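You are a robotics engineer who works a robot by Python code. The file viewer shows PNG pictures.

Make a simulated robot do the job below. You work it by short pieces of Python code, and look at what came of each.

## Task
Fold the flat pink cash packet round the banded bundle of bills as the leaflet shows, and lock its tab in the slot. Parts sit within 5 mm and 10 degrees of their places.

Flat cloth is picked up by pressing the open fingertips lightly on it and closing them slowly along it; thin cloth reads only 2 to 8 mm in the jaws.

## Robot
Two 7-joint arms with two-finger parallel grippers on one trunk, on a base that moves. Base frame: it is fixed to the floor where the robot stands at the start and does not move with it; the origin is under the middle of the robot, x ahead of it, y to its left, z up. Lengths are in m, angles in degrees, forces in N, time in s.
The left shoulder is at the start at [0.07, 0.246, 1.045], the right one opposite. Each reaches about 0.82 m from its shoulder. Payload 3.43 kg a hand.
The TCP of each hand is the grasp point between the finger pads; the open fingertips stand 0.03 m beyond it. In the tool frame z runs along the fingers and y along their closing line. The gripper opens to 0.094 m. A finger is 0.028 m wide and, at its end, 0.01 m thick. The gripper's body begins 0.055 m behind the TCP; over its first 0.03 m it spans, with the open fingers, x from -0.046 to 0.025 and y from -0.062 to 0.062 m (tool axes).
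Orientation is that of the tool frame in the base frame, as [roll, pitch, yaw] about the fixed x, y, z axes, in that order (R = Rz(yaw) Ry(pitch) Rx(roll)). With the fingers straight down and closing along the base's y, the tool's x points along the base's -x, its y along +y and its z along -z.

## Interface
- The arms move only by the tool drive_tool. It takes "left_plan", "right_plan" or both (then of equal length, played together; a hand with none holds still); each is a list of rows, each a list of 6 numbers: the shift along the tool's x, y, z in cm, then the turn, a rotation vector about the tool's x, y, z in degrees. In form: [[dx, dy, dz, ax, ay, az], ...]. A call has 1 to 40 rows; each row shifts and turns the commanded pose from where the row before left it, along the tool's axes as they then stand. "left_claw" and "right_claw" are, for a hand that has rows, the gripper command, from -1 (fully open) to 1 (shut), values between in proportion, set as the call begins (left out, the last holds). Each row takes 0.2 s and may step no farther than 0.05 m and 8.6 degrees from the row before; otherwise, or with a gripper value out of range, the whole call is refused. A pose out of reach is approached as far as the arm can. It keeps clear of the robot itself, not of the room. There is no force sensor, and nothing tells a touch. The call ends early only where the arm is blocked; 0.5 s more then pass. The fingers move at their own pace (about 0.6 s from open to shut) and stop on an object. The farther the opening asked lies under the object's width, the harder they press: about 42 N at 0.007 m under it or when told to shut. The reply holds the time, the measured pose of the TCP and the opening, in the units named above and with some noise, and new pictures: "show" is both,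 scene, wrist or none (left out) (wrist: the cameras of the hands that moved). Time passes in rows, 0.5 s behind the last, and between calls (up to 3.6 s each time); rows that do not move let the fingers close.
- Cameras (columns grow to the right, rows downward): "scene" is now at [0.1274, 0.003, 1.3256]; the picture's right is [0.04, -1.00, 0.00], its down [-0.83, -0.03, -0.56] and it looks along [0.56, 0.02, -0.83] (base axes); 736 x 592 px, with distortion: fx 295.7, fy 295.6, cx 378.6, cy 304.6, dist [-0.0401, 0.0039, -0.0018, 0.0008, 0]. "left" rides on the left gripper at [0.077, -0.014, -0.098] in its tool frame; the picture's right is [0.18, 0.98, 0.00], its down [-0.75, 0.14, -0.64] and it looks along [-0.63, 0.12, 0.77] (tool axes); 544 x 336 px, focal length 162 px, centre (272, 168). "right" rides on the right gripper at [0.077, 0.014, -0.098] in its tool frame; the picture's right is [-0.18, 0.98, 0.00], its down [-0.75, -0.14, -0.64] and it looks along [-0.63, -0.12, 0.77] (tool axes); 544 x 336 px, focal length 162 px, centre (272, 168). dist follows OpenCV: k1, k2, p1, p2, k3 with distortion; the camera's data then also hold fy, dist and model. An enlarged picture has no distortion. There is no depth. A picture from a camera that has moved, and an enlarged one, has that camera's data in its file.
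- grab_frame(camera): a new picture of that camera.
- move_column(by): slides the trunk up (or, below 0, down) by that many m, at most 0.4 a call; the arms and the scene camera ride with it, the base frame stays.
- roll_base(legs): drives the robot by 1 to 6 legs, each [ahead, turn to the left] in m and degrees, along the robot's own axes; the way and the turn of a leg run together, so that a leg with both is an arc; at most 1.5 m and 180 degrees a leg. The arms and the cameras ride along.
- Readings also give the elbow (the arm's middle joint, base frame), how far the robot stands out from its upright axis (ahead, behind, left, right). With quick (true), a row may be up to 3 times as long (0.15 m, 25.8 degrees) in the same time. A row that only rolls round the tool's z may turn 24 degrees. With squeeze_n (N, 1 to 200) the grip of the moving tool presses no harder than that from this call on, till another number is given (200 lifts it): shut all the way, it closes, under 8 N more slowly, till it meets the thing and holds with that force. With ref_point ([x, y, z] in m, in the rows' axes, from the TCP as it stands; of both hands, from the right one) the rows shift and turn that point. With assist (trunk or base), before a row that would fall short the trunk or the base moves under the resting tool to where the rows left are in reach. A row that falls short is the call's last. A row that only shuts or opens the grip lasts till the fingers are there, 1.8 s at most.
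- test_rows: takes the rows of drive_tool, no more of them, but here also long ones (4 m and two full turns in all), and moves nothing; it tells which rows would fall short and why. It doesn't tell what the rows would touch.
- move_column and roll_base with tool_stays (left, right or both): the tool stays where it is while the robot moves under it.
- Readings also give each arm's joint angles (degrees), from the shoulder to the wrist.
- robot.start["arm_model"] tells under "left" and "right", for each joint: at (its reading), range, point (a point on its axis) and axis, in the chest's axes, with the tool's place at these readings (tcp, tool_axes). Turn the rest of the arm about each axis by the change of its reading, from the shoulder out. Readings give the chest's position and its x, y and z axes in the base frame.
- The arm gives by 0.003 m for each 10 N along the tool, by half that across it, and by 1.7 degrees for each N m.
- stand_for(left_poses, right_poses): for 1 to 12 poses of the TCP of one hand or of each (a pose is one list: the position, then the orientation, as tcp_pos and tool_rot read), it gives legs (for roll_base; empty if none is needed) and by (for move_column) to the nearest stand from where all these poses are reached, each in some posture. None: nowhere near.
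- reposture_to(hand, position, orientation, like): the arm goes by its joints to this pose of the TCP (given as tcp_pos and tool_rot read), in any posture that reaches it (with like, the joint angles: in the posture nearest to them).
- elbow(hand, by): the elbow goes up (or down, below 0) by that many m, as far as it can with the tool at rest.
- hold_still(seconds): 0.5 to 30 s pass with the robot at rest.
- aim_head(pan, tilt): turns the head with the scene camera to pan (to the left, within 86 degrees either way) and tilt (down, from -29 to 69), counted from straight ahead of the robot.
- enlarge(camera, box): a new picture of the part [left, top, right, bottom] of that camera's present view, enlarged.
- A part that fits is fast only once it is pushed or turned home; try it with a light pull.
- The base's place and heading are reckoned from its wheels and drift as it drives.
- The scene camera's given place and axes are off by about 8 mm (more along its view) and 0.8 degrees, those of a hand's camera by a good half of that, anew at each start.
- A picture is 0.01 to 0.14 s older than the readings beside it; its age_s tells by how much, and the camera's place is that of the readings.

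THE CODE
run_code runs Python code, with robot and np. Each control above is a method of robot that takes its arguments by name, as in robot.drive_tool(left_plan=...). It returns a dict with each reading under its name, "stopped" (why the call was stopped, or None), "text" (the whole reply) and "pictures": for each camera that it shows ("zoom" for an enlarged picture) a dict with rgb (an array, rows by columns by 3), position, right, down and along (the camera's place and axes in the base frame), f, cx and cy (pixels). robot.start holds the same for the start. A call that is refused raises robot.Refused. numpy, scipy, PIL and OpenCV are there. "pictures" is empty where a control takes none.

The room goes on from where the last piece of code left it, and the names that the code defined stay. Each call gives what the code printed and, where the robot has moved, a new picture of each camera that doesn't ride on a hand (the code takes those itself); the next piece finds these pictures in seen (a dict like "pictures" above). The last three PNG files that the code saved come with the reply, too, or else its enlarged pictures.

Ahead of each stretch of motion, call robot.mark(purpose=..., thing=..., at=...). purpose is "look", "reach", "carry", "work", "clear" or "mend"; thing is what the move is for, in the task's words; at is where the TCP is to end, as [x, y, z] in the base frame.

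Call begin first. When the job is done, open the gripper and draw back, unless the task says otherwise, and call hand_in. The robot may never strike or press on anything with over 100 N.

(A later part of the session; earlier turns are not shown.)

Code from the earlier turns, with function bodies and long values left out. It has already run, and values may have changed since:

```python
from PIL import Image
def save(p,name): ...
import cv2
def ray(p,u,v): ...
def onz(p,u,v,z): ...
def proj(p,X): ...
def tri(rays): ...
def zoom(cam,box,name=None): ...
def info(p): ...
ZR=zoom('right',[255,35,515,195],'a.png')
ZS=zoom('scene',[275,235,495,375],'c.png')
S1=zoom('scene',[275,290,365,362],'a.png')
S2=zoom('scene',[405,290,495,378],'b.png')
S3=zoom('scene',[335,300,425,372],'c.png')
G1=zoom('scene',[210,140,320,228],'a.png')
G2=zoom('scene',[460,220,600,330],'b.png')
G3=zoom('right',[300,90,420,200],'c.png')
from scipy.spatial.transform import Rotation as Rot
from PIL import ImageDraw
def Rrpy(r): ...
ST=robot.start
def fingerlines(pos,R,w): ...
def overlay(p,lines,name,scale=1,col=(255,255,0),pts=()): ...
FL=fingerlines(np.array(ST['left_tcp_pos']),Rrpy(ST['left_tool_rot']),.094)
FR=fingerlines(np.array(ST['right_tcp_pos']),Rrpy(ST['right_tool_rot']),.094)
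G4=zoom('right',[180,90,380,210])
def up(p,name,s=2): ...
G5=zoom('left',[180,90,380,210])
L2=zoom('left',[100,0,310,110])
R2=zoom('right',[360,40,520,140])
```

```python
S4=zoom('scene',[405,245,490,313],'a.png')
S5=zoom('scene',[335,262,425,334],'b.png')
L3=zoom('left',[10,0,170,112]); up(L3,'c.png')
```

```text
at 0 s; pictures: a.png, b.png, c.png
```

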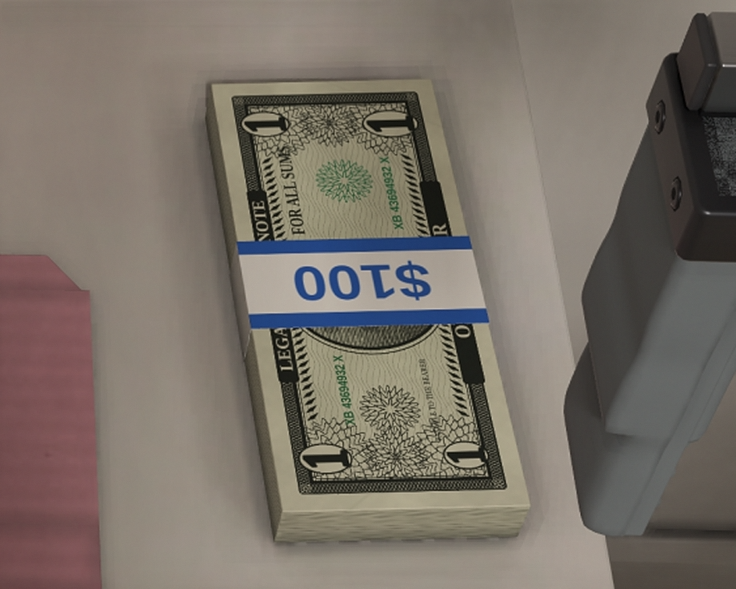

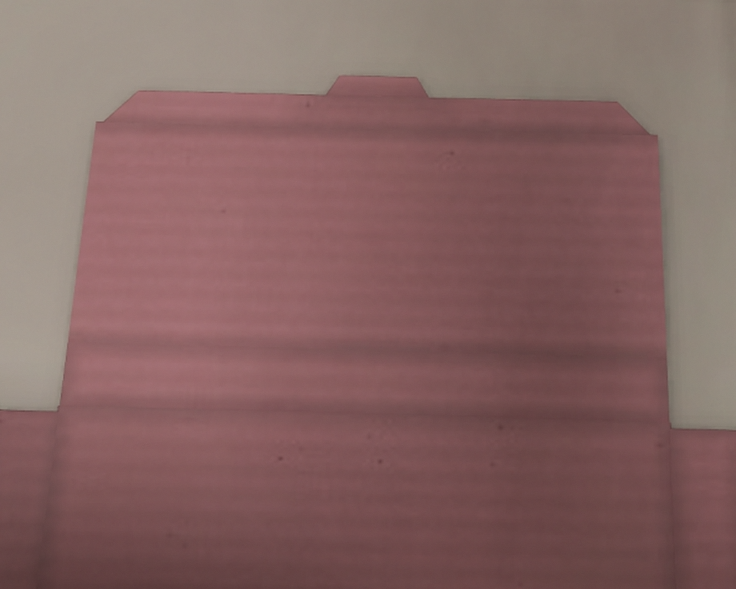

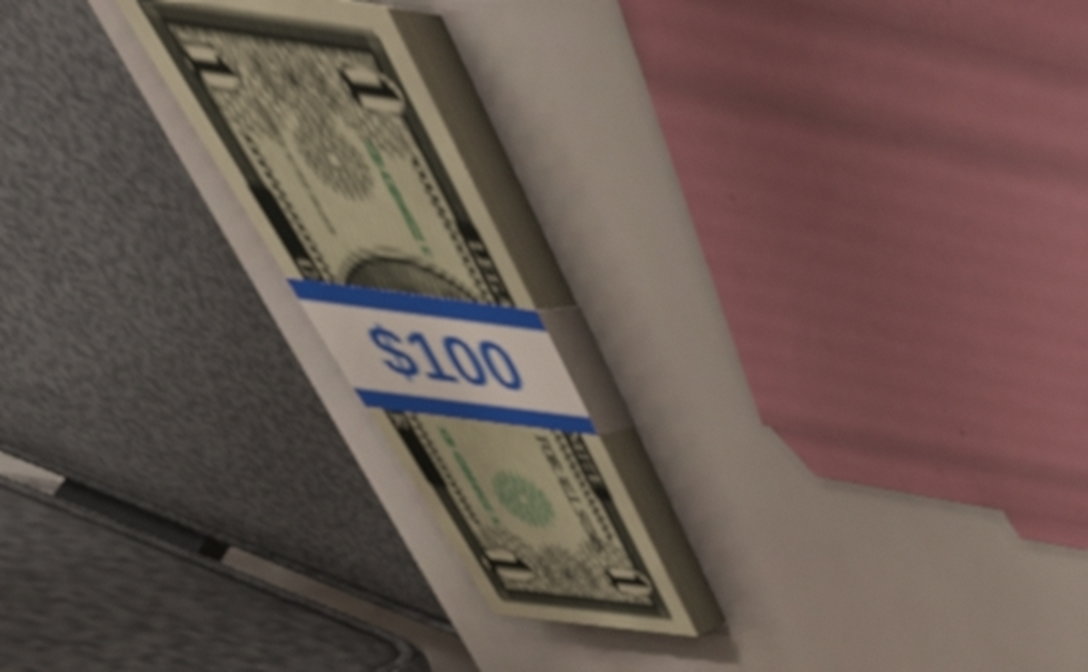

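```python
from scipy.optimize import least_squares
def corr(p,e):
    # e: 3 pos (camera axes, m), 3 rotvec (camera axes, rad)
    B=np.array([p['right'],p['down'],p['along']],float).T
    U,_,Vt=np.linalg.svd(B); B=U@Vt
    q=dict(p); q['position']=np.array(p['position'])+B@e[:3]
    B2=B@Rot.from_rotvec(e[3:6]).as_matrix()
    q['right'],q['down'],q['along']=B2.T
    return q
def px(u,v,s): return ((u+.5)/s-.5,(v+.5)/s-.5)
# flat points on card top: name -> list of (cam,pic,u,v)
flat={
'Lnear':[('scene',S1,64.5,360),('right',R2,*px(984,146,2))],
'Lfar':[('scene',S1,101.5,210),('right',R2,*px(867,338,2)),('left',L2,*px(1005,131,2))],
'Rnear':[('scene',S2,545,334),('right',G4,*px(486,98,2))],
'Rfar':[('scene',S2,525.5,207),('right',G4,*px(508,212,2))],
'FL':[('scene',S3,23.5,416),('right',R2,*px(512,91,2))],
'FR':[('scene',S3,677,436),('right',ZR,164,83)],
'inL':[('scene',S1,549,181),('right',R2,*px(377,464,2)),('left',L2,*px(607,98,2))],
'lidL':[('scene',S5,96,122),('left',L2,*px(614,456,2))],
'lidR':[('scene',S5,657,135),('left',L2,*px(141,366,2))],
'lipL':[('scene',S5,139,91),('left',L2,*px(585,484,2))],
'lipR':[('scene',S5,617,102),('left',L2,*px(188,410,2))],
'tabL':[('scene',S5,339,75),('left',L2,*px(428,475,2))],
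'tabR':[('scene',S5,416,77),('left',L2,*px(363,464,2))],
'tabL0':[('scene',S5,326,95),('left',L2,*px(434,457,2))],
'tabR0':[('scene',S5,428,97.5),('left',L2,*px(346,440,2))],
'slotLn':[('scene',S3,281,393),('right',R2,*px(222,187,2))],
'slotLf':[('scene',S3,282.5,374),('right',R2,*px(215,209,2))],
'slotRn':[('scene',S3,419,397),('right',R2,*px(84,213,2))],
'slotRf':[('scene',S3,420,378),('right',R2,*px(78,236,2))],
'spot1':[('scene',S3,280,147),('right',R2,*px(171,459,2))],
}
btop={
'bFL':[('scene',S4,211,83),('left',L3,*px(697,636,2)),('right',G4,*px(739,522,2))],
'bFR':[('scene',S4,430,80),('left',L3,*px(497,613,2)),('right',G4,*px(617,542,2))],
'bNL':[('scene',S4,282,513),('left',L3,*px(388,8,2)),('right',G4,*px(712,268,2))],
'bNR':[('scene',S4,530,506),('right',G4,*px(557,299,2))],
'bandFL':[('scene',S4,238,241),('left',L3,*px(597,434,2)),('right',G4,*px(732,436,2))],
'bandFR':[('scene',S4,470,236),('left',L3,*px(364,405,2)),('right',G4,*px(594,459,2))],
'bandNL':[('scene',S4,252,328),('left',L3,*px(539,313,2)),('right',G4,*px(726,386,2))],
'bandNR':[('scene',S4,490,322),('left',L3,*px(288,280,2)),('right',G4,*px(583,412,2))],
}
PL,RL=np.array(ST['left_tcp_pos']),Rrpy(ST['left_tool_rot']); PR,RR=np.array(ST['right_tcp_pos']),Rrpy(ST['right_tool_rot'])
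fing=[ # cam,pic,u,v,hand pos,R,sx,sy,width
('scene',G1,*px(392,729,1.5),PL,RL,1,1,.094),('scene',G1,*px(433,638,1.5),PL,RL,-1,1,.094),('scene',G1,*px(900,740,1.5),PL,RL,1,-1,.094),
('scene',G2,*px(147,688,1.5),PR,RR,1,1,.094),('scene',G2,*px(662,703,1.5),PR,RR,1,-1,.094),
('right',G4,*px(808,132,2),PR,RR,1,1,.094),('right',G4,*px(803,298,2),PR,RR,-1,1,.094),('right',G4,*px(179,240,2),PR,RR,1,-1,.094),
('left',G5,*px(221,180,2),PL,RL,1,-1,.094),('left',G5,*px(223,328,2),PL,RL,-1,-1,.094),('left',G5,*px(801,281,2),PL,RL,1,1,.094),('left',G5,*px(746,407,2),PL,RL,-1,1,.094)]
cams=['scene','left','right']
def solve():
    names=list(flat)+list(btop)
    x0=np.zeros(18+2+3+2*len(names)); x0[18]=0.76;x0[19]=0.775;x0[20:23]=[.014,0,.03]
    for i,n in enumerate(names):
        o=(flat.get(n) or btop[n])[0]; x0[23+2*i:25+2*i]=onz(o[1],o[2],o[3],0.76)[:2]
    def res(x):
        E={c:x[6*i:6*i+6] for i,c in enumerate(cams)}; r=[]
        r+=list(E['scene']/np.array([.004,.004,.007,.008,.008,.008]))
        for c in('left','right'): r+=list(E[c]/np.array([.0025,.0025,.004,.005,.005,.005]))
        r+=[(x[20]-.014)/.001,x[21]/.0007,(x[22]-.03)/.001]
        for i,n in enumerate(names):
            X=np.array([*x[23+2*i:25+2*i],x[18] if n in flat else x[19]])
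            for c,p,u,v in (flat.get(n) or btop[n]):
                r+=list((proj(corr(p,E[c]),X)-[u,v])/p['f']/(0.0008 if c=='scene' else 0.002))
        for c,p,u,v,P,R,sx,sy,w in fing:
            X=P+R@np.array([sx*x[20],sy*(w/2+x[21]),x[22]])
            r+=list((proj(corr(p,E[c]),X)-[u,v])/p['f']/(0.002 if c=='scene' else 0.004))
        return np.array(r)
    s=least_squares(res,x0,x_scale=0.001)
    return s,names
s,names=solve(); x=s.x
cov=np.linalg.inv(s.jac.T@s.jac); sd=np.sqrt(np.diag(cov))
E={c:x[6*i:6*i+6] for i,c in enumerate(cams)}
for c in cams: print(c,(E[c][:3]*1000).round(1),np.degrees(E[c][3:]).round(2))
print('z',x[18:20],sd[18:20],'finger',x[20:23],'cost',s.cost,len(s.fun),np.abs(s.fun).max())
W={n:np.array([*x[23+2*i:25+2*i],x[18] if n in flat else x[19]]) for i,n in enumerate(names)}
for i,n in enumerate(names): print(n,W[n].round(4),sd[23+2*i:25+2*i].round(4))
print(np.linalg.norm(W['bFL']-W['bNL']),np.linalg.norm(W['bFL']-W['bFR']),np.linalg.norm(W['bNL']-W['bNR']))
print(s.fun[-24:].round(1))
```

```text
scene [-0.1 -0.7  1.1] [-0.22 -0.6   0.06]
left [-0.5  0.8 -3.6] [-0.1  -0.27 -0.09]
right [0.2 3.8 6.7] [ 0.01 -0.05 -0.31]
z [0.75032279 0.76381822] [0.00169964 0.00183929] finger [0.01383566 0.00089568 0.03032823] cost 14.711424842742353 175 1.6748516637066129
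Lnear [0.4294 0.2346 0.7503] [0.001  0.0009]
Lfar [0.4771 0.235  0.7503] [0.001  0.0008]
Rnear [ 0.4317 -0.1914  0.7503] [0.001  0.0008]
Rfar [ 0.4797 -0.1914  0.7503] [0.0011 0.0008]
FL [0.3943 0.1072 0.7503] [0.0009 0.0007]
FR [ 0.3957 -0.063   0.7503] [0.0009 0.0005]
inL [0.4922 0.1096 0.7503] [0.001  0.0006]
lidL [0.5978 0.1094 0.7503] [0.0013 0.0007]
lidR [ 0.5987 -0.0625  0.7503] [0.0013 0.0008]
lipL [0.6106 0.0975 0.7503] [0.0013 0.0007]
lipR [ 0.6113 -0.0504  0.7503] [0.0014 0.0008]
tabL [0.6189 0.0359 0.7503] [0.0014 0.0007]
tabR [0.6191 0.0116 0.7503] [0.0014 0.0007]
tabL0 [0.6112 0.0395 0.7503] [0.0013 0.0007]
tabR0 [0.611  0.0073 0.7503] [0.0013 0.0007]
slotLn [0.4037 0.0404 0.7503] [0.0009 0.0006]
slotLf [0.409  0.0402 0.7503] [0.0009 0.0006]
slotRn [0.4036 0.0047 0.7503] [0.0009 0.0005]
slotRf [0.4092 0.0044 0.7503] [0.0009 0.0005]
spot1 [0.4789 0.0455 0.7503] [0.0011 0.0006]
bFL [ 0.6692 -0.0999  0.7638] [0.0016 0.0008]
bFR [ 0.6733 -0.1651  0.7638] [0.0017 0.001 ]
bNL [ 0.5138 -0.1102  0.7638] [0.0012 0.0006]
bNR [ 0.5178 -0.1762  0.7638] [0.0013 0.0008]
bandFL [ 0.6072 -0.104   0.7638] [0.0014 0.0007]
bandFR [ 0.6116 -0.1707  0.7638] [0.0015 0.0009]
bandNL [ 0.5762 -0.1059  0.7638] [0.0013 0.0007]
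bandNR [ 0.5807 -0.1726  0.7638] [0.0014 0.0008]
0.15577380762001528 0.06536807911699362 0.06616296121734727
[-0.  -0.1  0.2 -0.5 -0.3  0.   0.3 -0.  -0.1  0.1  0.   0.3 -0.5 -0.1
  0.5  0.3 -0.2 -0.1  0.1 -0.2  0.6 -0.2 -0.5  0.2]
at 0 s; pictures: none, as the robot has not moved
```

```python
def C(p,cam): return corr(p,E[cam])
def topview(p,z,xr,yr,res=0.0002,name=None,grid=0.01):
    # image up = +x, left = +y
    xs=np.arange(xr[1],xr[0],-res); ys=np.arange(yr[1],yr[0],-res)
    Y,X=np.meshgrid(ys,xs); Pn=np.stack([X,Y,np.full_like(X,z)],-1)-p['position']
    a,b,c=Pn@p['right'],Pn@p['down'],Pn@p['along']
    a,b=a/c,b/c
    if 'dist' in p and np.any(p['dist']):
        k1,k2,p1,p2,k3=p['dist']; r2=a*a+b*b; f=1+k1*r2+k2*r2*r2
        a,b=a*f+2*p1*a*b+p2*(r2+2*a*a), b*f+p1*(r2+2*b*b)+2*p2*a*b
    im=cv2.remap(np.array(p['rgb']).astype(np.uint8),(p['f']*a+p['cx']).astype(np.float32),(p['f']*b+p['cy']).astype(np.float32),cv2.INTER_CUBIC)
    if name:
        I=Image.fromarray(im); d=ImageDraw.Draw(I)
        for xx in np.arange(np.ceil(xr[0]/grid)*grid,xr[1],grid):
            v=(xr[1]-xx)/res; d.line([(0,v),(8,v)],fill=(255,255,0)); d.text((10,v-5),'%.0f'%(xx*1000),fill=(255,255,0))
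        for yy in np.arange(np.ceil(yr[0]/grid)*grid,yr[1],grid):
            u=(yr[1]-yy)/res; d.line([(u,0),(u,8)],fill=(255,255,0)); d.text((u-8,10),'%.0f'%(yy*1000),fill=(255,255,0))
        I.save(name)
    return im,xs,ys
ZT=0.7503
im,xs,ys=topview(C(ZS,'scene'),ZT,(0.34,0.70),(-0.23,0.26),0.0004,'a.png',0.02)
g=im.astype(float).mean(2)
import scipy.ndimage as ndi
from scipy.signal import find_peaks
prof=ndi.gaussian_filter1d(g[:,(ys<0.1)&(ys>0.05)].mean(1),2); pk,_=find_peaks(-prof,prominence=1.0); print('x creases',[(round(xs[i],4),round(pr,1)) for i,pr in zip(pk,_['prominences'])])
prof=ndi.gaussian_filter1d(g[(xs<0.475)&(xs>0.435)].mean(0),2); pk,_=find_peaks(-prof,prominence=1.0); print('y creases',[(round(ys[i],4),round(pr,1)) for i,pr in zip(pk,_['prominences'])])
for n,p,u,v in [('baseNL',S3,27,347),('wallL near in',S3,26,341),('frontL in',S3,30,349),('baseNR',S3,680,367),('wallR near in',S3,680,361),('baseFL',S3,58,95),('wallL far',S3,58,99),('baseFR',S3,670,113),('wallR far',S3,670,117),('Lkink n',S1,455,418),('Lkink f',S1,487,179),('Rkink n',S2,221,362),('Rkink f',S2,207,164),('table corner',S2,611,567),('table r',S2,535,118),('table f',S2,0,549),('table f2',ZS,0,505),('leaflet L',ZS,93,77),('leaflet R',ZS,600,72)]:
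    print(n,onz(C(p,'scene'),u,v,ZT).round(4))
```

```text
x creases [(np.float64(0.6068), np.float64(1.7)), (np.float64(0.5972), np.float64(17.4)), (np.float64(0.5876), np.float64(2.6)), (np.float64(0.58), np.float64(2.8)), (np.float64(0.5724), np.float64(2.9)), (np.float64(0.5648), np.float64(2.6)), (np.float64(0.5572), np.float64(2.9)), (np.float64(0.5492), np.float64(3.0)), (np.float64(0.5416), np.float64(3.0)), (np.float64(0.5344), np.float64(3.0)), (np.float64(0.5264), np.float64(2.9)), (np.float64(0.516), np.float64(12.5)), (np.float64(0.5044), np.float64(1.9)), (np.float64(0.494), np.float64(8.9)), (np.float64(0.436), np.float64(2.1)), (np.float64(0.4288), np.float64(1.7)), (np.float64(0.4148), np.float64(9.1)), (np.float64(0.4032), np.float64(2.0)), (np.float64(0.3944), np.float64(32.4))]
y creases [(np.float64(0.2332), np.float64(2.6)), (np.float64(0.1612), np.float64(3.9)), (np.float64(0.1272), np.float64(5.7)), (np.float64(0.1084), np.float64(11.3)), (np.float64(-0.036), np.float64(2.7)), (np.float64(-0.0628), np.float64(43.2)), (np.float64(-0.0832), np.float64(10.3)), (np.float64(-0.16), np.float64(2.3)), (np.float64(-0.2092), np.float64(10.4)), (np.float64(-0.218), np.float64(2.5))]
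baseNL [0.4142 0.1087 0.7503]
wallL near in [0.416  0.1092 0.7503]
frontL in [0.4136 0.1079 0.7503]
baseNR [ 0.4152 -0.0641  0.7503]
wallR near in [ 0.4169 -0.0641  0.7503]
baseFL [0.4937 0.1096 0.7503]
wallL far [0.4924 0.1094 0.7503]
baseFR [ 0.4943 -0.0637  0.7503]
wallR far [ 0.493  -0.0637  0.7503]
Lkink n [0.4162 0.126  0.7503]
Lkink f [0.4921 0.1271 0.7503]
Rkink n [ 0.4172 -0.0855  0.7503]
Rkink f [ 0.4929 -0.0844  0.7503]
table corner [ 0.3529 -0.2001  0.7503]
table r [ 0.5163 -0.1998  0.7503]
table f [ 0.3511 -0.0149  0.7503]
table f2 [0.3499 0.2333 0.7503]
leaflet L [0.7255 0.2468 0.7503]
leaflet R [ 0.746  -0.175   0.7503]
at 0 s; pictures: a.png
```

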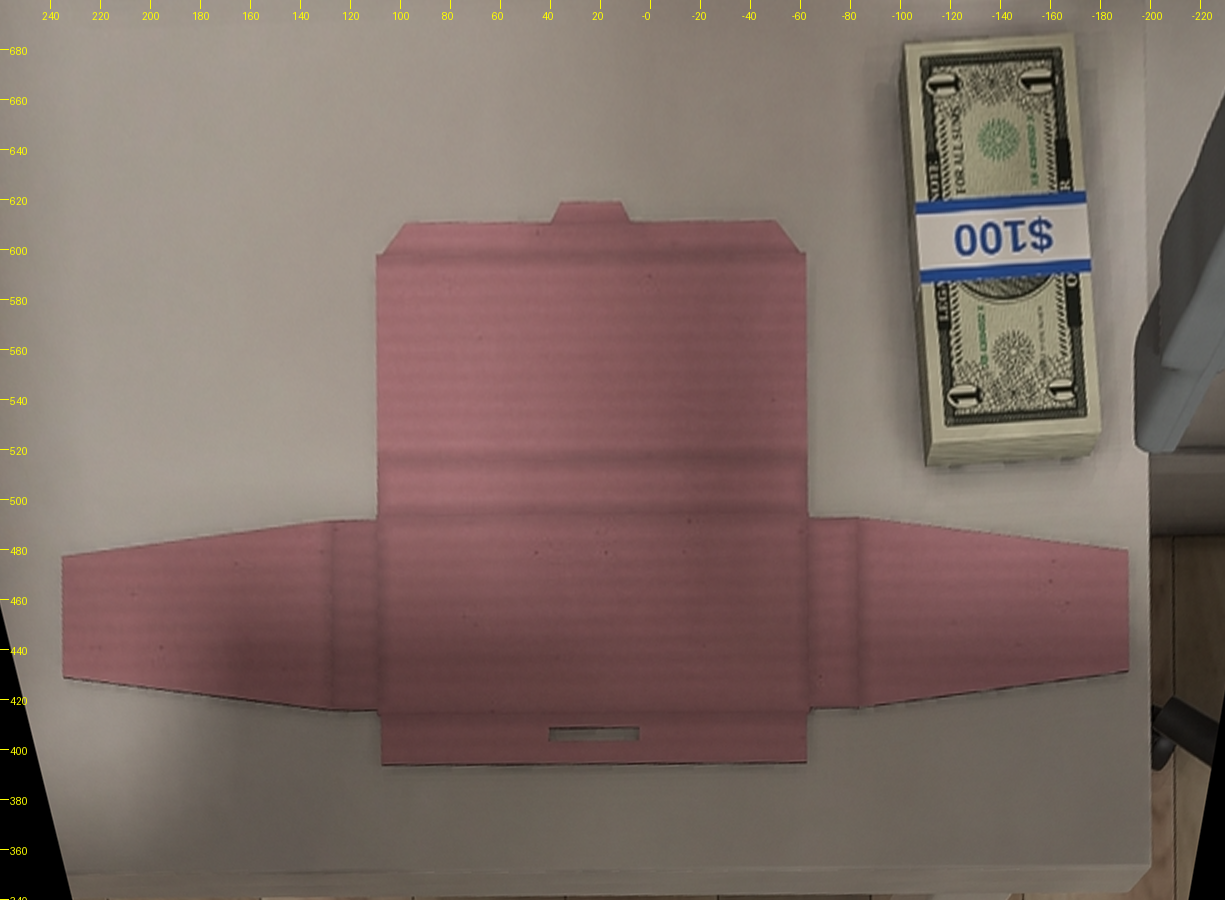

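```python
T1=zoom('scene',[358,262,408,290]); a=np.array(T1['rgb']).astype(float)
g=a.mean(2); lo,hi=np.percentile(g,1),np.percentile(g,99)
Image.fromarray(np.clip((a-lo*0.8)/(hi-lo*0.8)*255,0,255).astype(np.uint8)).save('a.png')
T2=zoom('scene',[418,172,458,200],'b.png')
T3=zoom('scene',[313,212,353,238],'c.png')
```

```text
at 0 s; pictures: a.png, b.png, c.png
```

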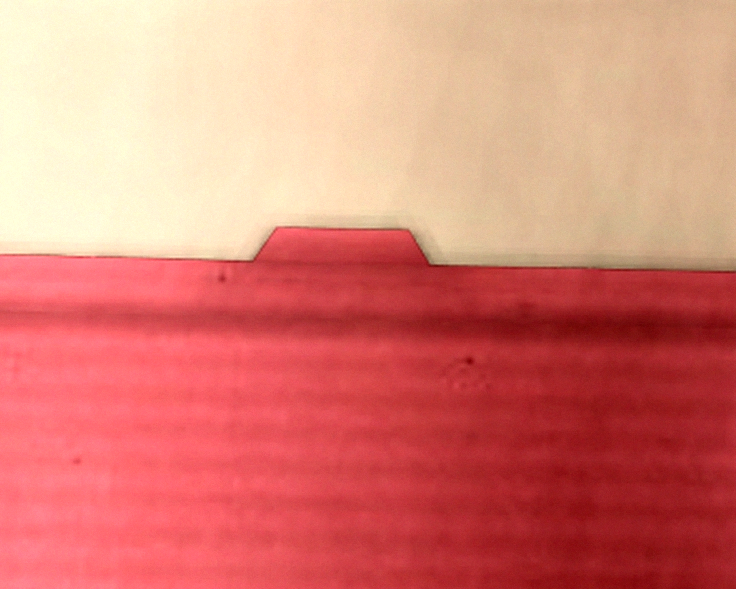

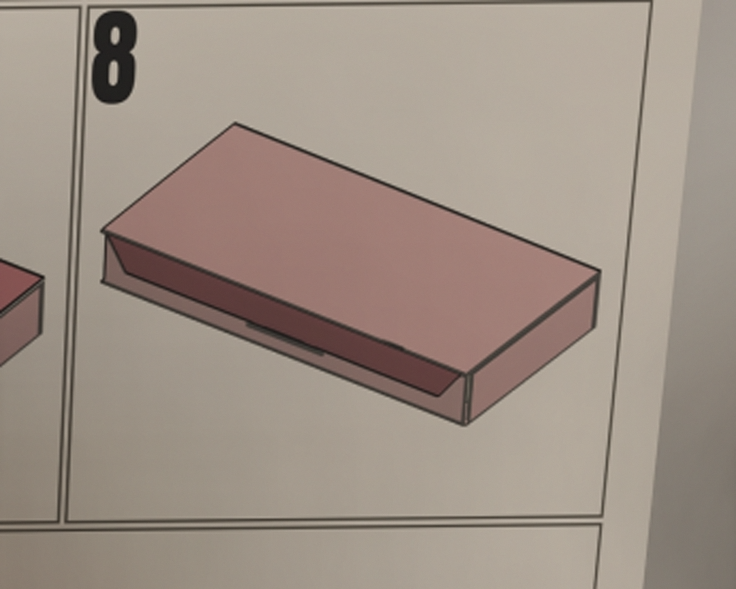

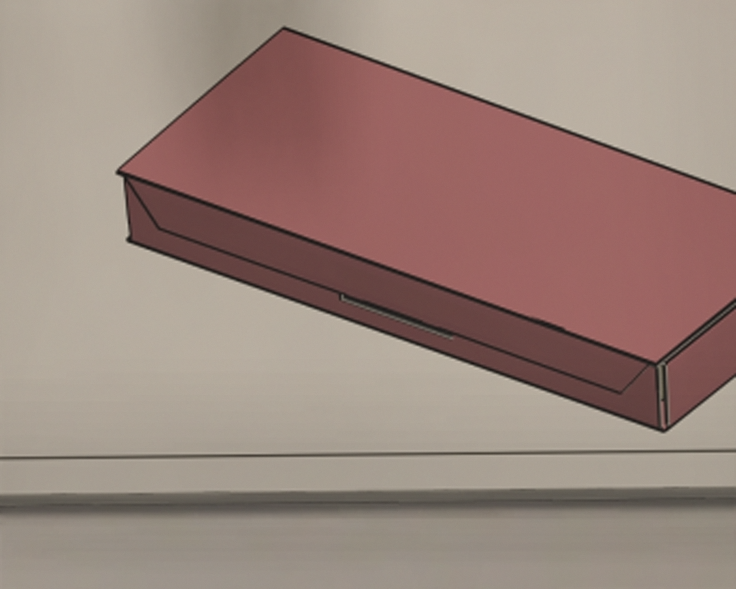

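```python
from scipy.interpolate import CubicSpline, PchipInterpolator
from scipy.spatial.transform import Slerp, RotationSpline
g=np.array(S3['rgb']).astype(float)
for u in (100,150,500,600):
    print(u,g[412:442,u-2:u+3,:].mean(1)[:,0].round().astype(int))
for n in ['tabL','tabR','lipL','lipR','Lfar','inL','Rfar','Lnear']:
    print(n,tri([ray(C(p,c),u,v) for c,p,u,v in flat[n]])[0].round(4))
TIP=0.0303
def Rd(yaw,tilt=0,roll=0):
    # fingers down, tool x at heading yaw; tilt leans the hand to its camera side; roll about tool x
    return Rrpy([180,0,yaw])@Rot.from_euler('y',-tilt,degrees=True).as_matrix()@Rot.from_euler('x',roll,degrees=True).as_matrix()
def tp(tip,R): return (np.array(tip,float)-TIP*R[:,2],R)
CMD={'left':(PL.copy(),Rd(180)),'right':(PR.copy(),Rd(180.05))}
def interp(start,wps,v=0.035,w=7.0,n=None,ease=True):
    P=np.array([start[0]]+[q[0] for q in wps]); Rs=Rot.from_matrix([start[1]]+[q[1] for q in wps])
    seg=np.array([max(np.linalg.norm(P[i+1]-P[i])/v,np.degrees((Rs[i].inv()*Rs[i+1]).magnitude())/w,1e-3) for i in range(len(wps))])
    t=np.r_[0,np.cumsum(seg)]
    if n is None: n=int(np.ceil(t[-1]*(1.3 if ease else 1)))+(1 if ease else 0)
    u=np.arange(1,n+1)/n
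    if ease:
        a=0.2; vm=1/(1-a)
        u=np.where(u<a,vm*u*u/(2*a),np.where(u>1-a,1-vm*(1-u)**2/(2*a),vm*(u-a/2)))
    tt=np.clip(u*t[-1],0,t[-1])
    pp=PchipInterpolator(t,P)(tt) if len(wps)>1 else P[0]+np.outer(tt/t[-1],P[1]-P[0])
    rr=Slerp(t,Rs)(tt).as_matrix()
    return [(pp[i],rr[i]) for i in range(n)]
def rows_of(start,poses):
    p,R=start; rows=[]
    for q,Q in poses:
        rows.append([float(a) for a in np.r_[R.T@(q-p)*100,Rot.from_matrix(R.T@Q).as_rotvec(degrees=True)]]); p,R=q,Q
    return rows
def test(left=None,right=None,start=None):
    kw={}
    for h,ps in(('left',left),('right',right)):
        if ps: kw[h+'_plan']=rows_of(CMD[h],ps)
    r=robot.test_rows(**kw); print(r['text']); return r
LAST={}
def meas(r,h): return np.array(r[h+'_tcp_pos']),Rrpy(r[h+'_tool_rot'])
def run(left=None,right=None,lc=None,rc=None,quiet=False,**kw):
    global LAST
    n=max(len(left or []),len(right or []))
    pl={}
    for h,ps in(('left',left),('right',right)):
        if ps: pl[h]=list(ps)+[ps[-1]]*(n-len(ps))
    assert n<=40,n
    for h in pl: kw[h+'_plan']=rows_of(CMD[h],pl[h])
    if lc is not None: kw['left_claw']=float(lc)
    if rc is not None: kw['right_claw']=float(rc)
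    r=robot.drive_tool(**kw); LAST=r
    for h in pl: CMD[h]=pl[h][-1]
    if r['stopped']: print('STOPPED',r['stopped'],r['text'])
    if not quiet: rep(r)
    return r
def rep(r):
    for h in('left','right'):
        if h+'_tcp_pos' not in r: continue
        p,R=meas(r,h)
        print(h,'tip',(p+TIP*R[:,2]).round(4),'err mm',((p+TIP*R[:,2]-CMD[h][0]-TIP*CMD[h][1][:,2])*1000).round(1),'deg',Rot.from_matrix(R@CMD[h][1].T).as_rotvec(degrees=True).round(1),'w',r[h+'_width'],'q',r[h+'_joint angles'])
    print('t',r['time'],'chest',r.get('chest position'))
def claw(w): return float(np.clip(1-2*w/0.094,-1,1))
bc=(W['bFL']+W['bFR']+W['bNL']+W['bNR'])/4; byaw=3.75
ub=np.array([np.cos(np.radians(byaw)),np.sin(np.radians(byaw)),0]); print(bc)
TZ=0.7495
Rg=Rd(180+byaw,25); gt=bc-0.050*ub; gt[2]=TZ+0.002+0.014*np.sin(np.radians(25))
pc=np.array([0.4543,0.0226,0]); pyaw=0.3
up_=np.array([-np.sin(np.radians(pyaw)),np.cos(np.radians(pyaw)),0])
Rp=Rd(270+pyaw,25); pt=pc-0.050*up_; pt[2]=gt[2]+0.0015
Z=np.array([0,0,1.])
test(right=[tp(gt+0.06*Z,Rg),tp(gt,Rg),tp(gt+.05*Z,Rg),tp(pt+.03*Z,Rp),tp(pt,Rp)])
test(left=[tp([0.453,0.215,0.80],Rd(90)),tp([0.453,0.215,0.75],Rd(90)),tp([0.453,0.11,0.85],Rd(90))])
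```

```text
100 [106 106 107 107 108 108  81  37  47  93  92  93  94  96 100 101 100 100
 101 103 106 110 112 111 111 112 113 115 116 116]
150 [107 106 107 107 108 108 109  95  54  31  66  91  94  93  97  98 100 100
 101 104 105 105 109 113 112 111 111 113 114 115]
500 [114 114 114 114 114 113 114 113 112 113 112 112 111 112 112 112 112 111
 106  79  49  69  93  99  99 100 103 107 108 108]
600 [113 113 112 113 114 114 114 115 114 115 115 113 113 113 112 112 112 112
 110 110 110 109  82  48  61 101 100  99 101 102]
tabL [0.6189 0.0359 0.7503]
tabR [0.619  0.0117 0.7507]
lipL [0.6108 0.0975 0.7499]
lipR [ 0.6113 -0.0504  0.7502]
Lfar [0.477  0.2348 0.751 ]
inL [0.4922 0.1096 0.7499]
Rfar [ 0.479  -0.1911  0.7517]
Lnear [0.4295 0.2347 0.7503]
[ 0.59350909 -0.13783859  0.76381822]
every row is in reach
every row is in reach
at 0 s; pictures: scene
```

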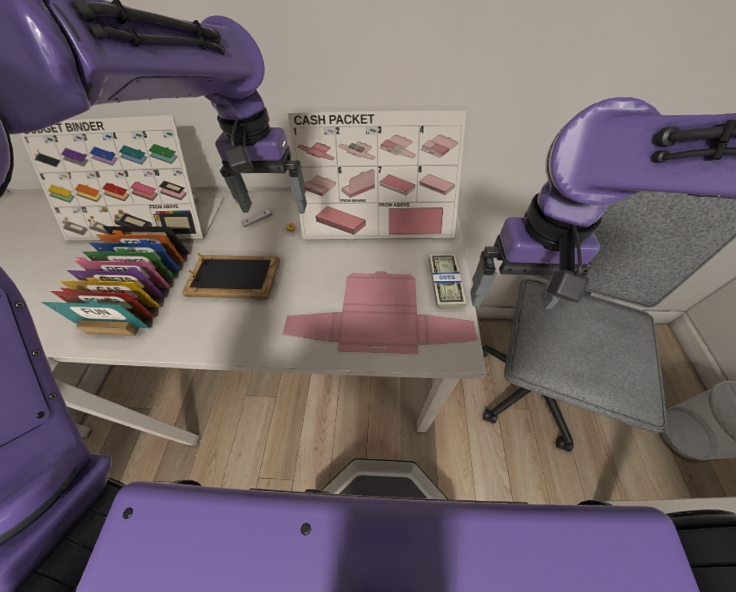

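```python
robot.mark(purpose='reach',thing='banded bundle of bills',at=tp(gt,Rg)[0].round(4).tolist())
pre=gt-0.035*Rg[:,2]
r=run(right=interp(CMD['right'],[tp(gt-0.09*Rg[:,2],Rg),tp(pre,Rg)]),rc=-1)
def boxlines(c,yaw,L,Wd,z):
    u=np.array([np.cos(np.radians(yaw)),np.sin(np.radians(yaw)),0]); v=np.array([-u[1],u[0],0]); c=np.array([c[0],c[1],z])
    k=[c+a*L/2*u+b*Wd/2*v for a,b in[(1,1),(1,-1),(-1,-1),(-1,1)]]
    return [(k[i],k[(i+1)%4]) for i in range(4)]
A1=zoom('right',[130,40,430,225]); 
overlay(C(A1,'right'),boxlines(bc,byaw,.156,.066,bc[2])+fingerlines(*meas(r,'right'),.0958),'a.png',2,pts=[W[k] for k in W])
```

```text
left tip [0.5703 0.2174 0.9782] err mm [ 0.1  0.1 -0.1] deg [ 0.1 -0.   0. ] w 0.094 q [148.8, 1.9, 6.8, 77.8, 19.1, -84.8, 31.2]
right tip [ 0.5284 -0.1424  0.7892] err mm [-0.4 -0.3  0. ] deg [ 0.  -0.1 -0. ] w 0.094 q [139.7, 12.5, 23.6, 116.2, -80.7, -28.9, 91.0]
t 2.6 chest [0.0006, 0.0001, 1.0453]
at 3 s; pictures: scene, a.png
```

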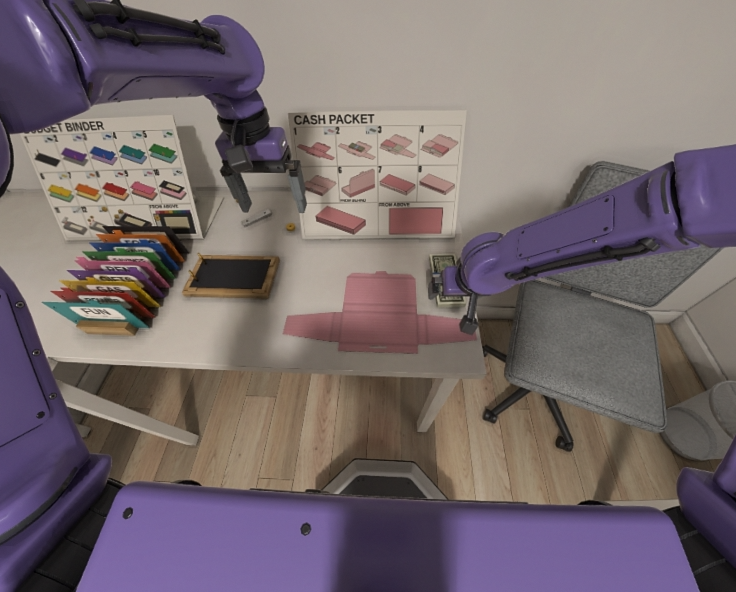

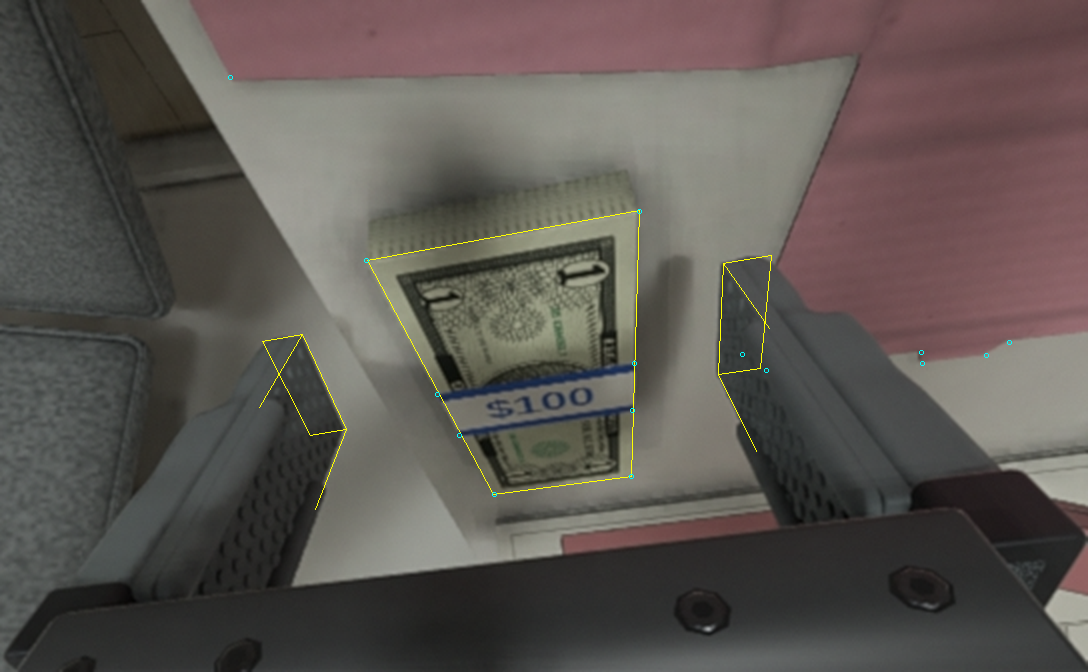

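```python
r=run(right=interp(CMD['right'],[tp(gt,Rg)],v=0.015))
r=run(right=[CMD['right']],rc=1,squeeze_n=30)
print(r['right_width'])
```

```text
left tip [0.5705 0.2174 0.978 ] err mm [ 0.3  0.1 -0.3] deg [ 0.1 -0.   0. ] w 0.094 q [148.8, 1.9, 6.8, 77.9, 19.0, -84.6, 31.1]
right tip [ 0.5431 -0.1418  0.7578] err mm [-0.5 -0.7  0.3] deg [ 0.  -0.1 -0. ] w 0.094 q [133.3, 10.2, 22.8, 111.4, -86.6, -26.8, 95.0]
t 4.0 chest [0.0008, 0.0001, 1.0461]
left tip [0.5703 0.2174 0.9782] err mm [ 0.1  0.1 -0.1] deg [ 0.1 -0.   0. ] w 0.094 q [148.8, 1.9, 6.8, 77.9, 19.1, -84.6, 31.1]
right tip [ 0.5434 -0.1418  0.7574] err mm [-0.2 -0.7 -0.1] deg [ 0.  -0.1  0. ] w 0.0656 q [133.2, 10.2, 22.8, 111.2, -86.6, -26.8, 94.9]
t 5.1 chest [0.0006, -0.0, 1.0461]
0.0656
at 5 s; pictures: scene
```

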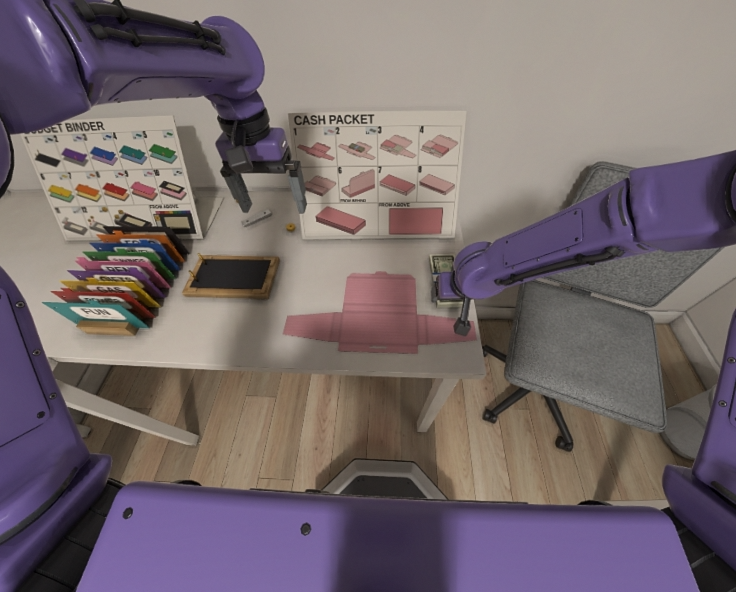

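```python
robot.mark(purpose='carry',thing='banded bundle of bills',at=tp(pt,Rp)[0].round(4).tolist())
Rm=Rd(225,25)
pr=interp(CMD['right'],[tp(gt+0.03*Z,Rd(180+byaw+4,25)),tp((gt+pt)/2+0.045*Z,Rm),tp(pt+0.028*Z,Rd(268,25)),tp(pt+0.008*Z,Rp)],w=7.5,v=0.025)
RLf=Rd(90+pyaw)
pl=interp(CMD['left'],[tp([0.46,0.222,0.83],Rd(100)),tp([0.4534,0.222,0.775],RLf)],n=len(pr))
print(len(pr))
r=run(left=pl,right=pr,lc=claw(0.072))
B1=zoom('scene',[325,285,435,373],'a.png')
B2=zoom('left',[130,20,430,205]); up(B2,'b.png')
B3=zoom('right',[130,20,430,205]); up(B3,'c.png')
```

```text
18
left tip [0.4544 0.2228 0.775 ] err mm [1.  0.8 0. ] deg [0.1 0.3 0.2] w 0.0717 q [141.8, 21.0, 15.9, 114.7, -32.5, -45.8, -40.2]
right tip [ 0.4543 -0.0265  0.7656] err mm [-0.3  0.9 -1.3] deg [-0.3 -0.   0.1] w 0.0655 q [110.1, 33.4, 54.5, 108.8, -53.9, -46.9, -19.4]
t 9.2 chest [0.0008, -0.0, 1.0458]
at 9 s; pictures: scene, a.png, b.png, c.png
```

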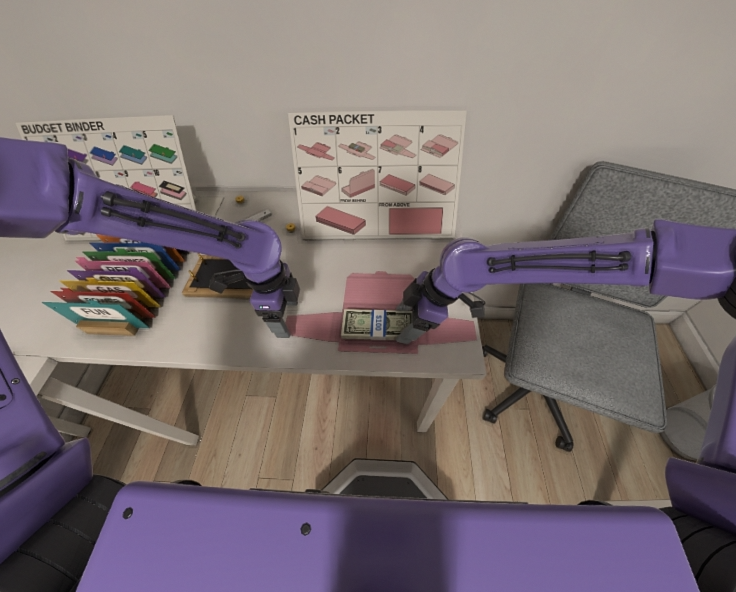

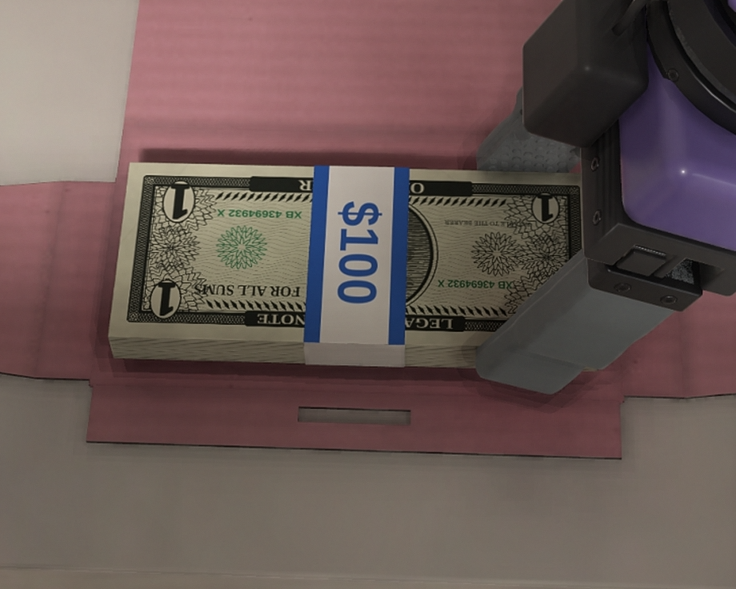

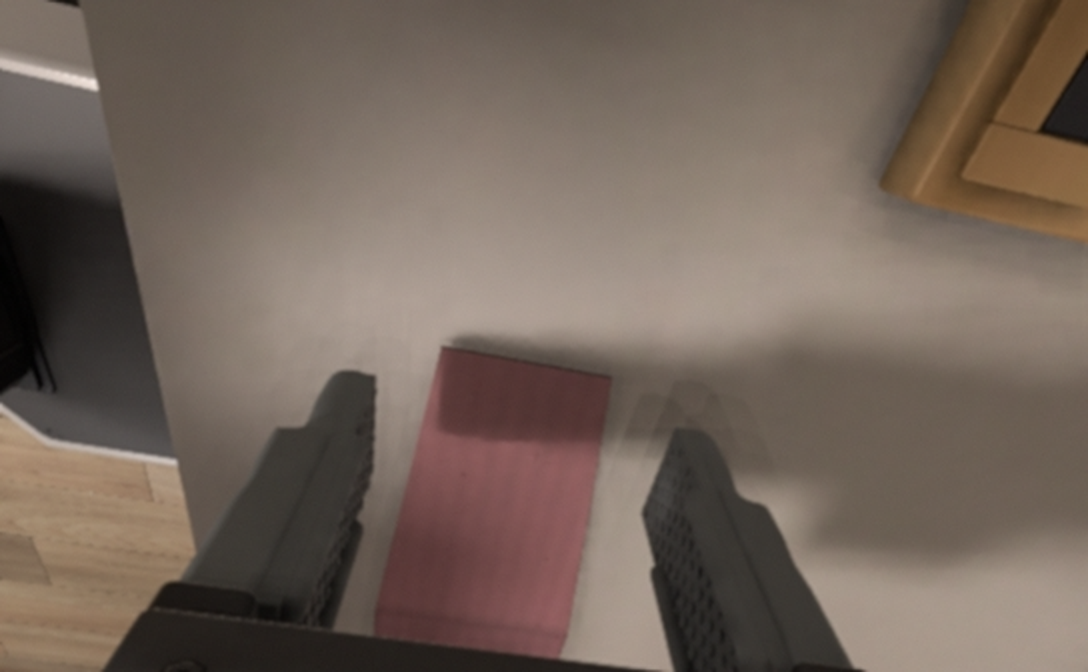

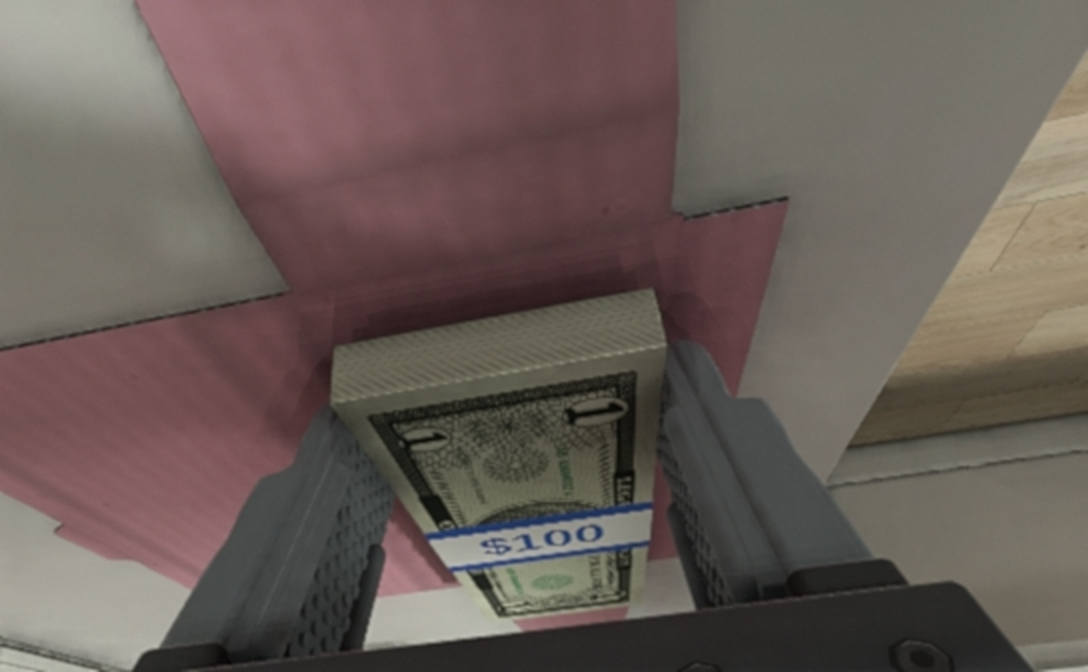

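```python
cB1=C(B1,'scene'); cB3=C(B3,'right'); cB2=C(B2,'left')
bb=[]
for (u,v),(a,b) in [((313,166),(452,573)),((409,168),(426,535)),((306,342),(650,543)),((404,345),(652,502))]:
    X,e=tri([ray(cB1,u,v),ray(cB3,*px(a,b,2))]); print(X.round(4),np.round(e,4),onz(cB1,u,v,0.772).round(4)); bb.append(onz(cB1,u,v,0.772))
print(np.mean(bb,0))
for u,v in[(109,336),(130,162)]: print(onz(cB1,u,v,0.772).round(4))
for u,v in[(332,405),(666,344)]: print('r',onz(cB3,*px(u,v,2),0.772).round(4))
for u,v in[(288,291),(684,217),(789,198)]: print('r card',onz(cB3,*px(u,v,2),ZT).round(4))
for u,v in[(87,441),(621,457)]: print('s card',onz(cB1,u,v,ZT).round(4))
for u,v in[(442,348),(611,379)]: print('l card',onz(cB2,*px(u,v,2),ZT).round(4))
print(tri([ray(cB2,*px(442,348,2)),ray(C(S1,'scene'),64.5,360)]),tri([ray(cB2,*px(611,379,2)),ray(C(S1,'scene'),101.5,210)]))
print(tri([ray(cB3,*px(789,198,2)),ray(cB1,621,457)]))
```

```text
[0.4891 0.0397 0.7705] [0.0007 0.0007] [0.4872 0.0396 0.772 ]
[0.4888 0.0074 0.7712] [0.0005 0.0005] [0.4877 0.0074 0.772 ]
[0.4217 0.038  0.7703] [0.0001 0.0001] [0.4209 0.038  0.772 ]
[0.4221 0.0072 0.7709] [0.0005 0.0005] [0.421 0.007 0.772]
[0.45421313 0.02298217 0.772     ]
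[0.4206 0.1005 0.772 ]
[0.4865 0.1011 0.772 ]
r [ 0.4896 -0.0557  0.772 ]
r [ 0.4231 -0.057   0.772 ]
r card [ 0.4954 -0.0665  0.7503]
r card [ 0.4164 -0.066   0.7503]
r card [ 0.3972 -0.0657  0.7503]
s card [0.3941 0.107  0.7503]
s card [ 0.3954 -0.0627  0.7503]
l card [0.4311 0.2332 0.7503]
l card [0.4787 0.2335 0.7503]
(array([0.43024476, 0.23402205, 0.75066315]), [np.float64(0.0010663787493458221), np.float64(0.0010663787493459143)]) (array([0.47760443, 0.23441994, 0.7515537 ]), [np.float64(0.0007942135519724608), np.float64(0.0007942135519724967)])
(array([ 0.39628001, -0.06328645,  0.74767475]), [np.float64(0.0004192713165289417), np.float64(0.00041927131652901635)])
at 9 s; pictures: none, as the robot has not moved
```

```python
robot.mark(purpose='carry',thing='bundle of bills onto the packet base',at=tp(pt,Rp)[0].round(4).tolist())
pt2=pt+np.array([0,-0.0004,-0.001])
pr=interp(CMD['right'],[tp(pt2,Rp)],n=6)
pl=interp(CMD['left'],[tp([0.4534,0.222,0.7488],RLf)],n=6)
r=run(left=pl,right=pr)
B2=zoom('left',[170,70,390,205]); up(B2,'b.png')
B1=zoom('scene',[265,285,375,373],'a.png')
```

```text
left tip [0.4536 0.2218 0.7493] err mm [ 0.2 -0.2  0.5] deg [0.3 0.1 0.3] w 0.0716 q [137.9, 19.5, 15.2, 113.7, -35.0, -41.5, -40.2]
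right tip [ 0.4539 -0.0267  0.7594] err mm [-0.6  1.1  1.4] deg [ 0.1  0.  -0. ] w 0.0655 q [109.2, 33.1, 54.1, 108.5, -54.8, -45.6, -19.9]
t 10.7 chest [0.0001, -0.0, 1.0459]
at 11 s; pictures: scene, b.png, a.png
```

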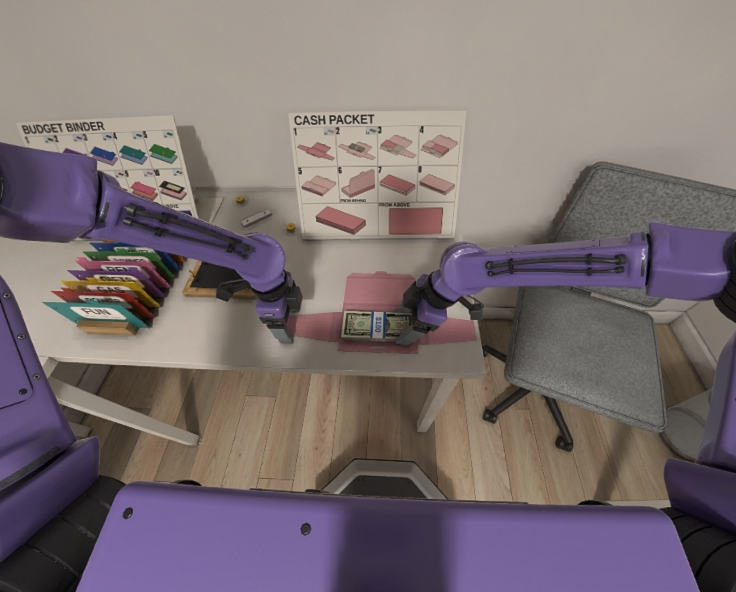

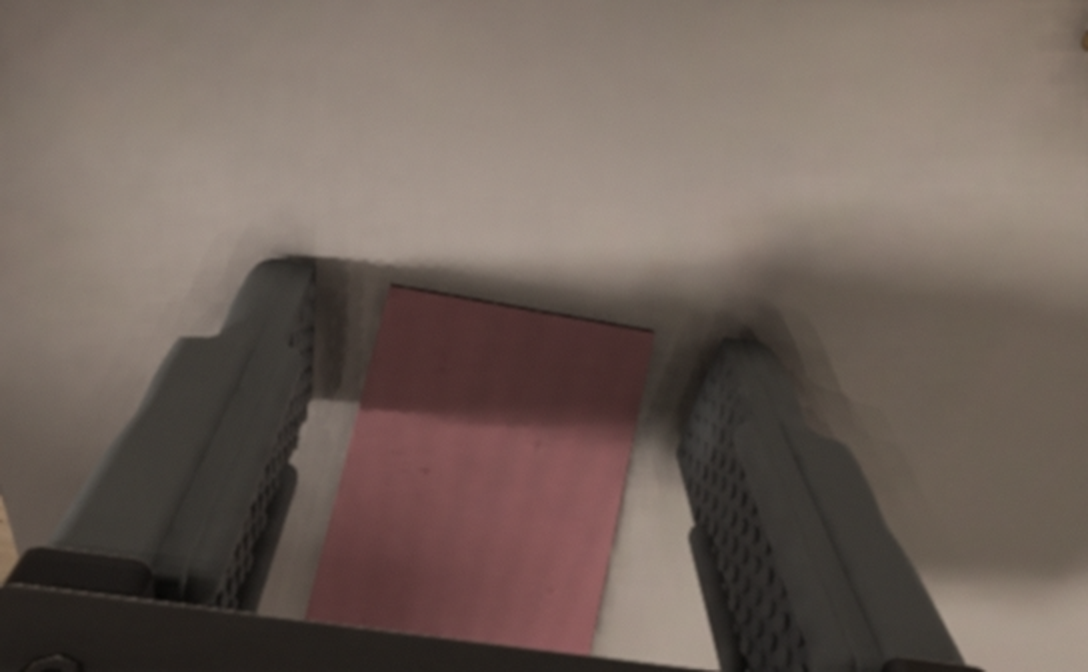

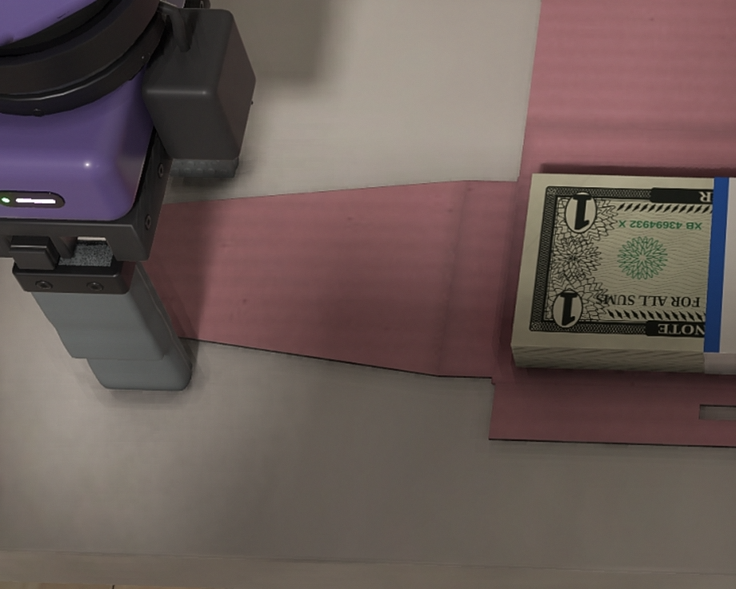

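```python
robot.mark(purpose='reach',thing='left flap of the packet',at=CMD['left'][0].round(4).tolist())
q=tp([0.4536,0.222,0.7482],RLf)
r=run(left=[q,q,q,q],lc=1,squeeze_n=6)
B2=zoom('left',[170,70,390,205]); up(B2,'b.png')
print(robot.grab_frame(camera='left').keys())
```

```text
left tip [0.4531 0.2219 0.7493] err mm [-0.5 -0.1  1.1] deg [-0.  -0.   0.2] w 0.0519 q [138.0, 19.7, 15.1, 114.0, -35.3, -41.1, -40.5]
right tip [ 0.4538 -0.0271  0.7594] err mm [-0.7  0.7  1.4] deg [ 0.1  0.  -0. ] w 0.0655 q [109.2, 33.1, 54.1, 108.5, -54.8, -45.6, -19.9]
t 13.3 chest [-0.0017, -0.0005, 1.0452]
dict_keys(['stopped', 'text', 'taken', 'pictures'])
at 13 s; pictures: scene, b.png
```

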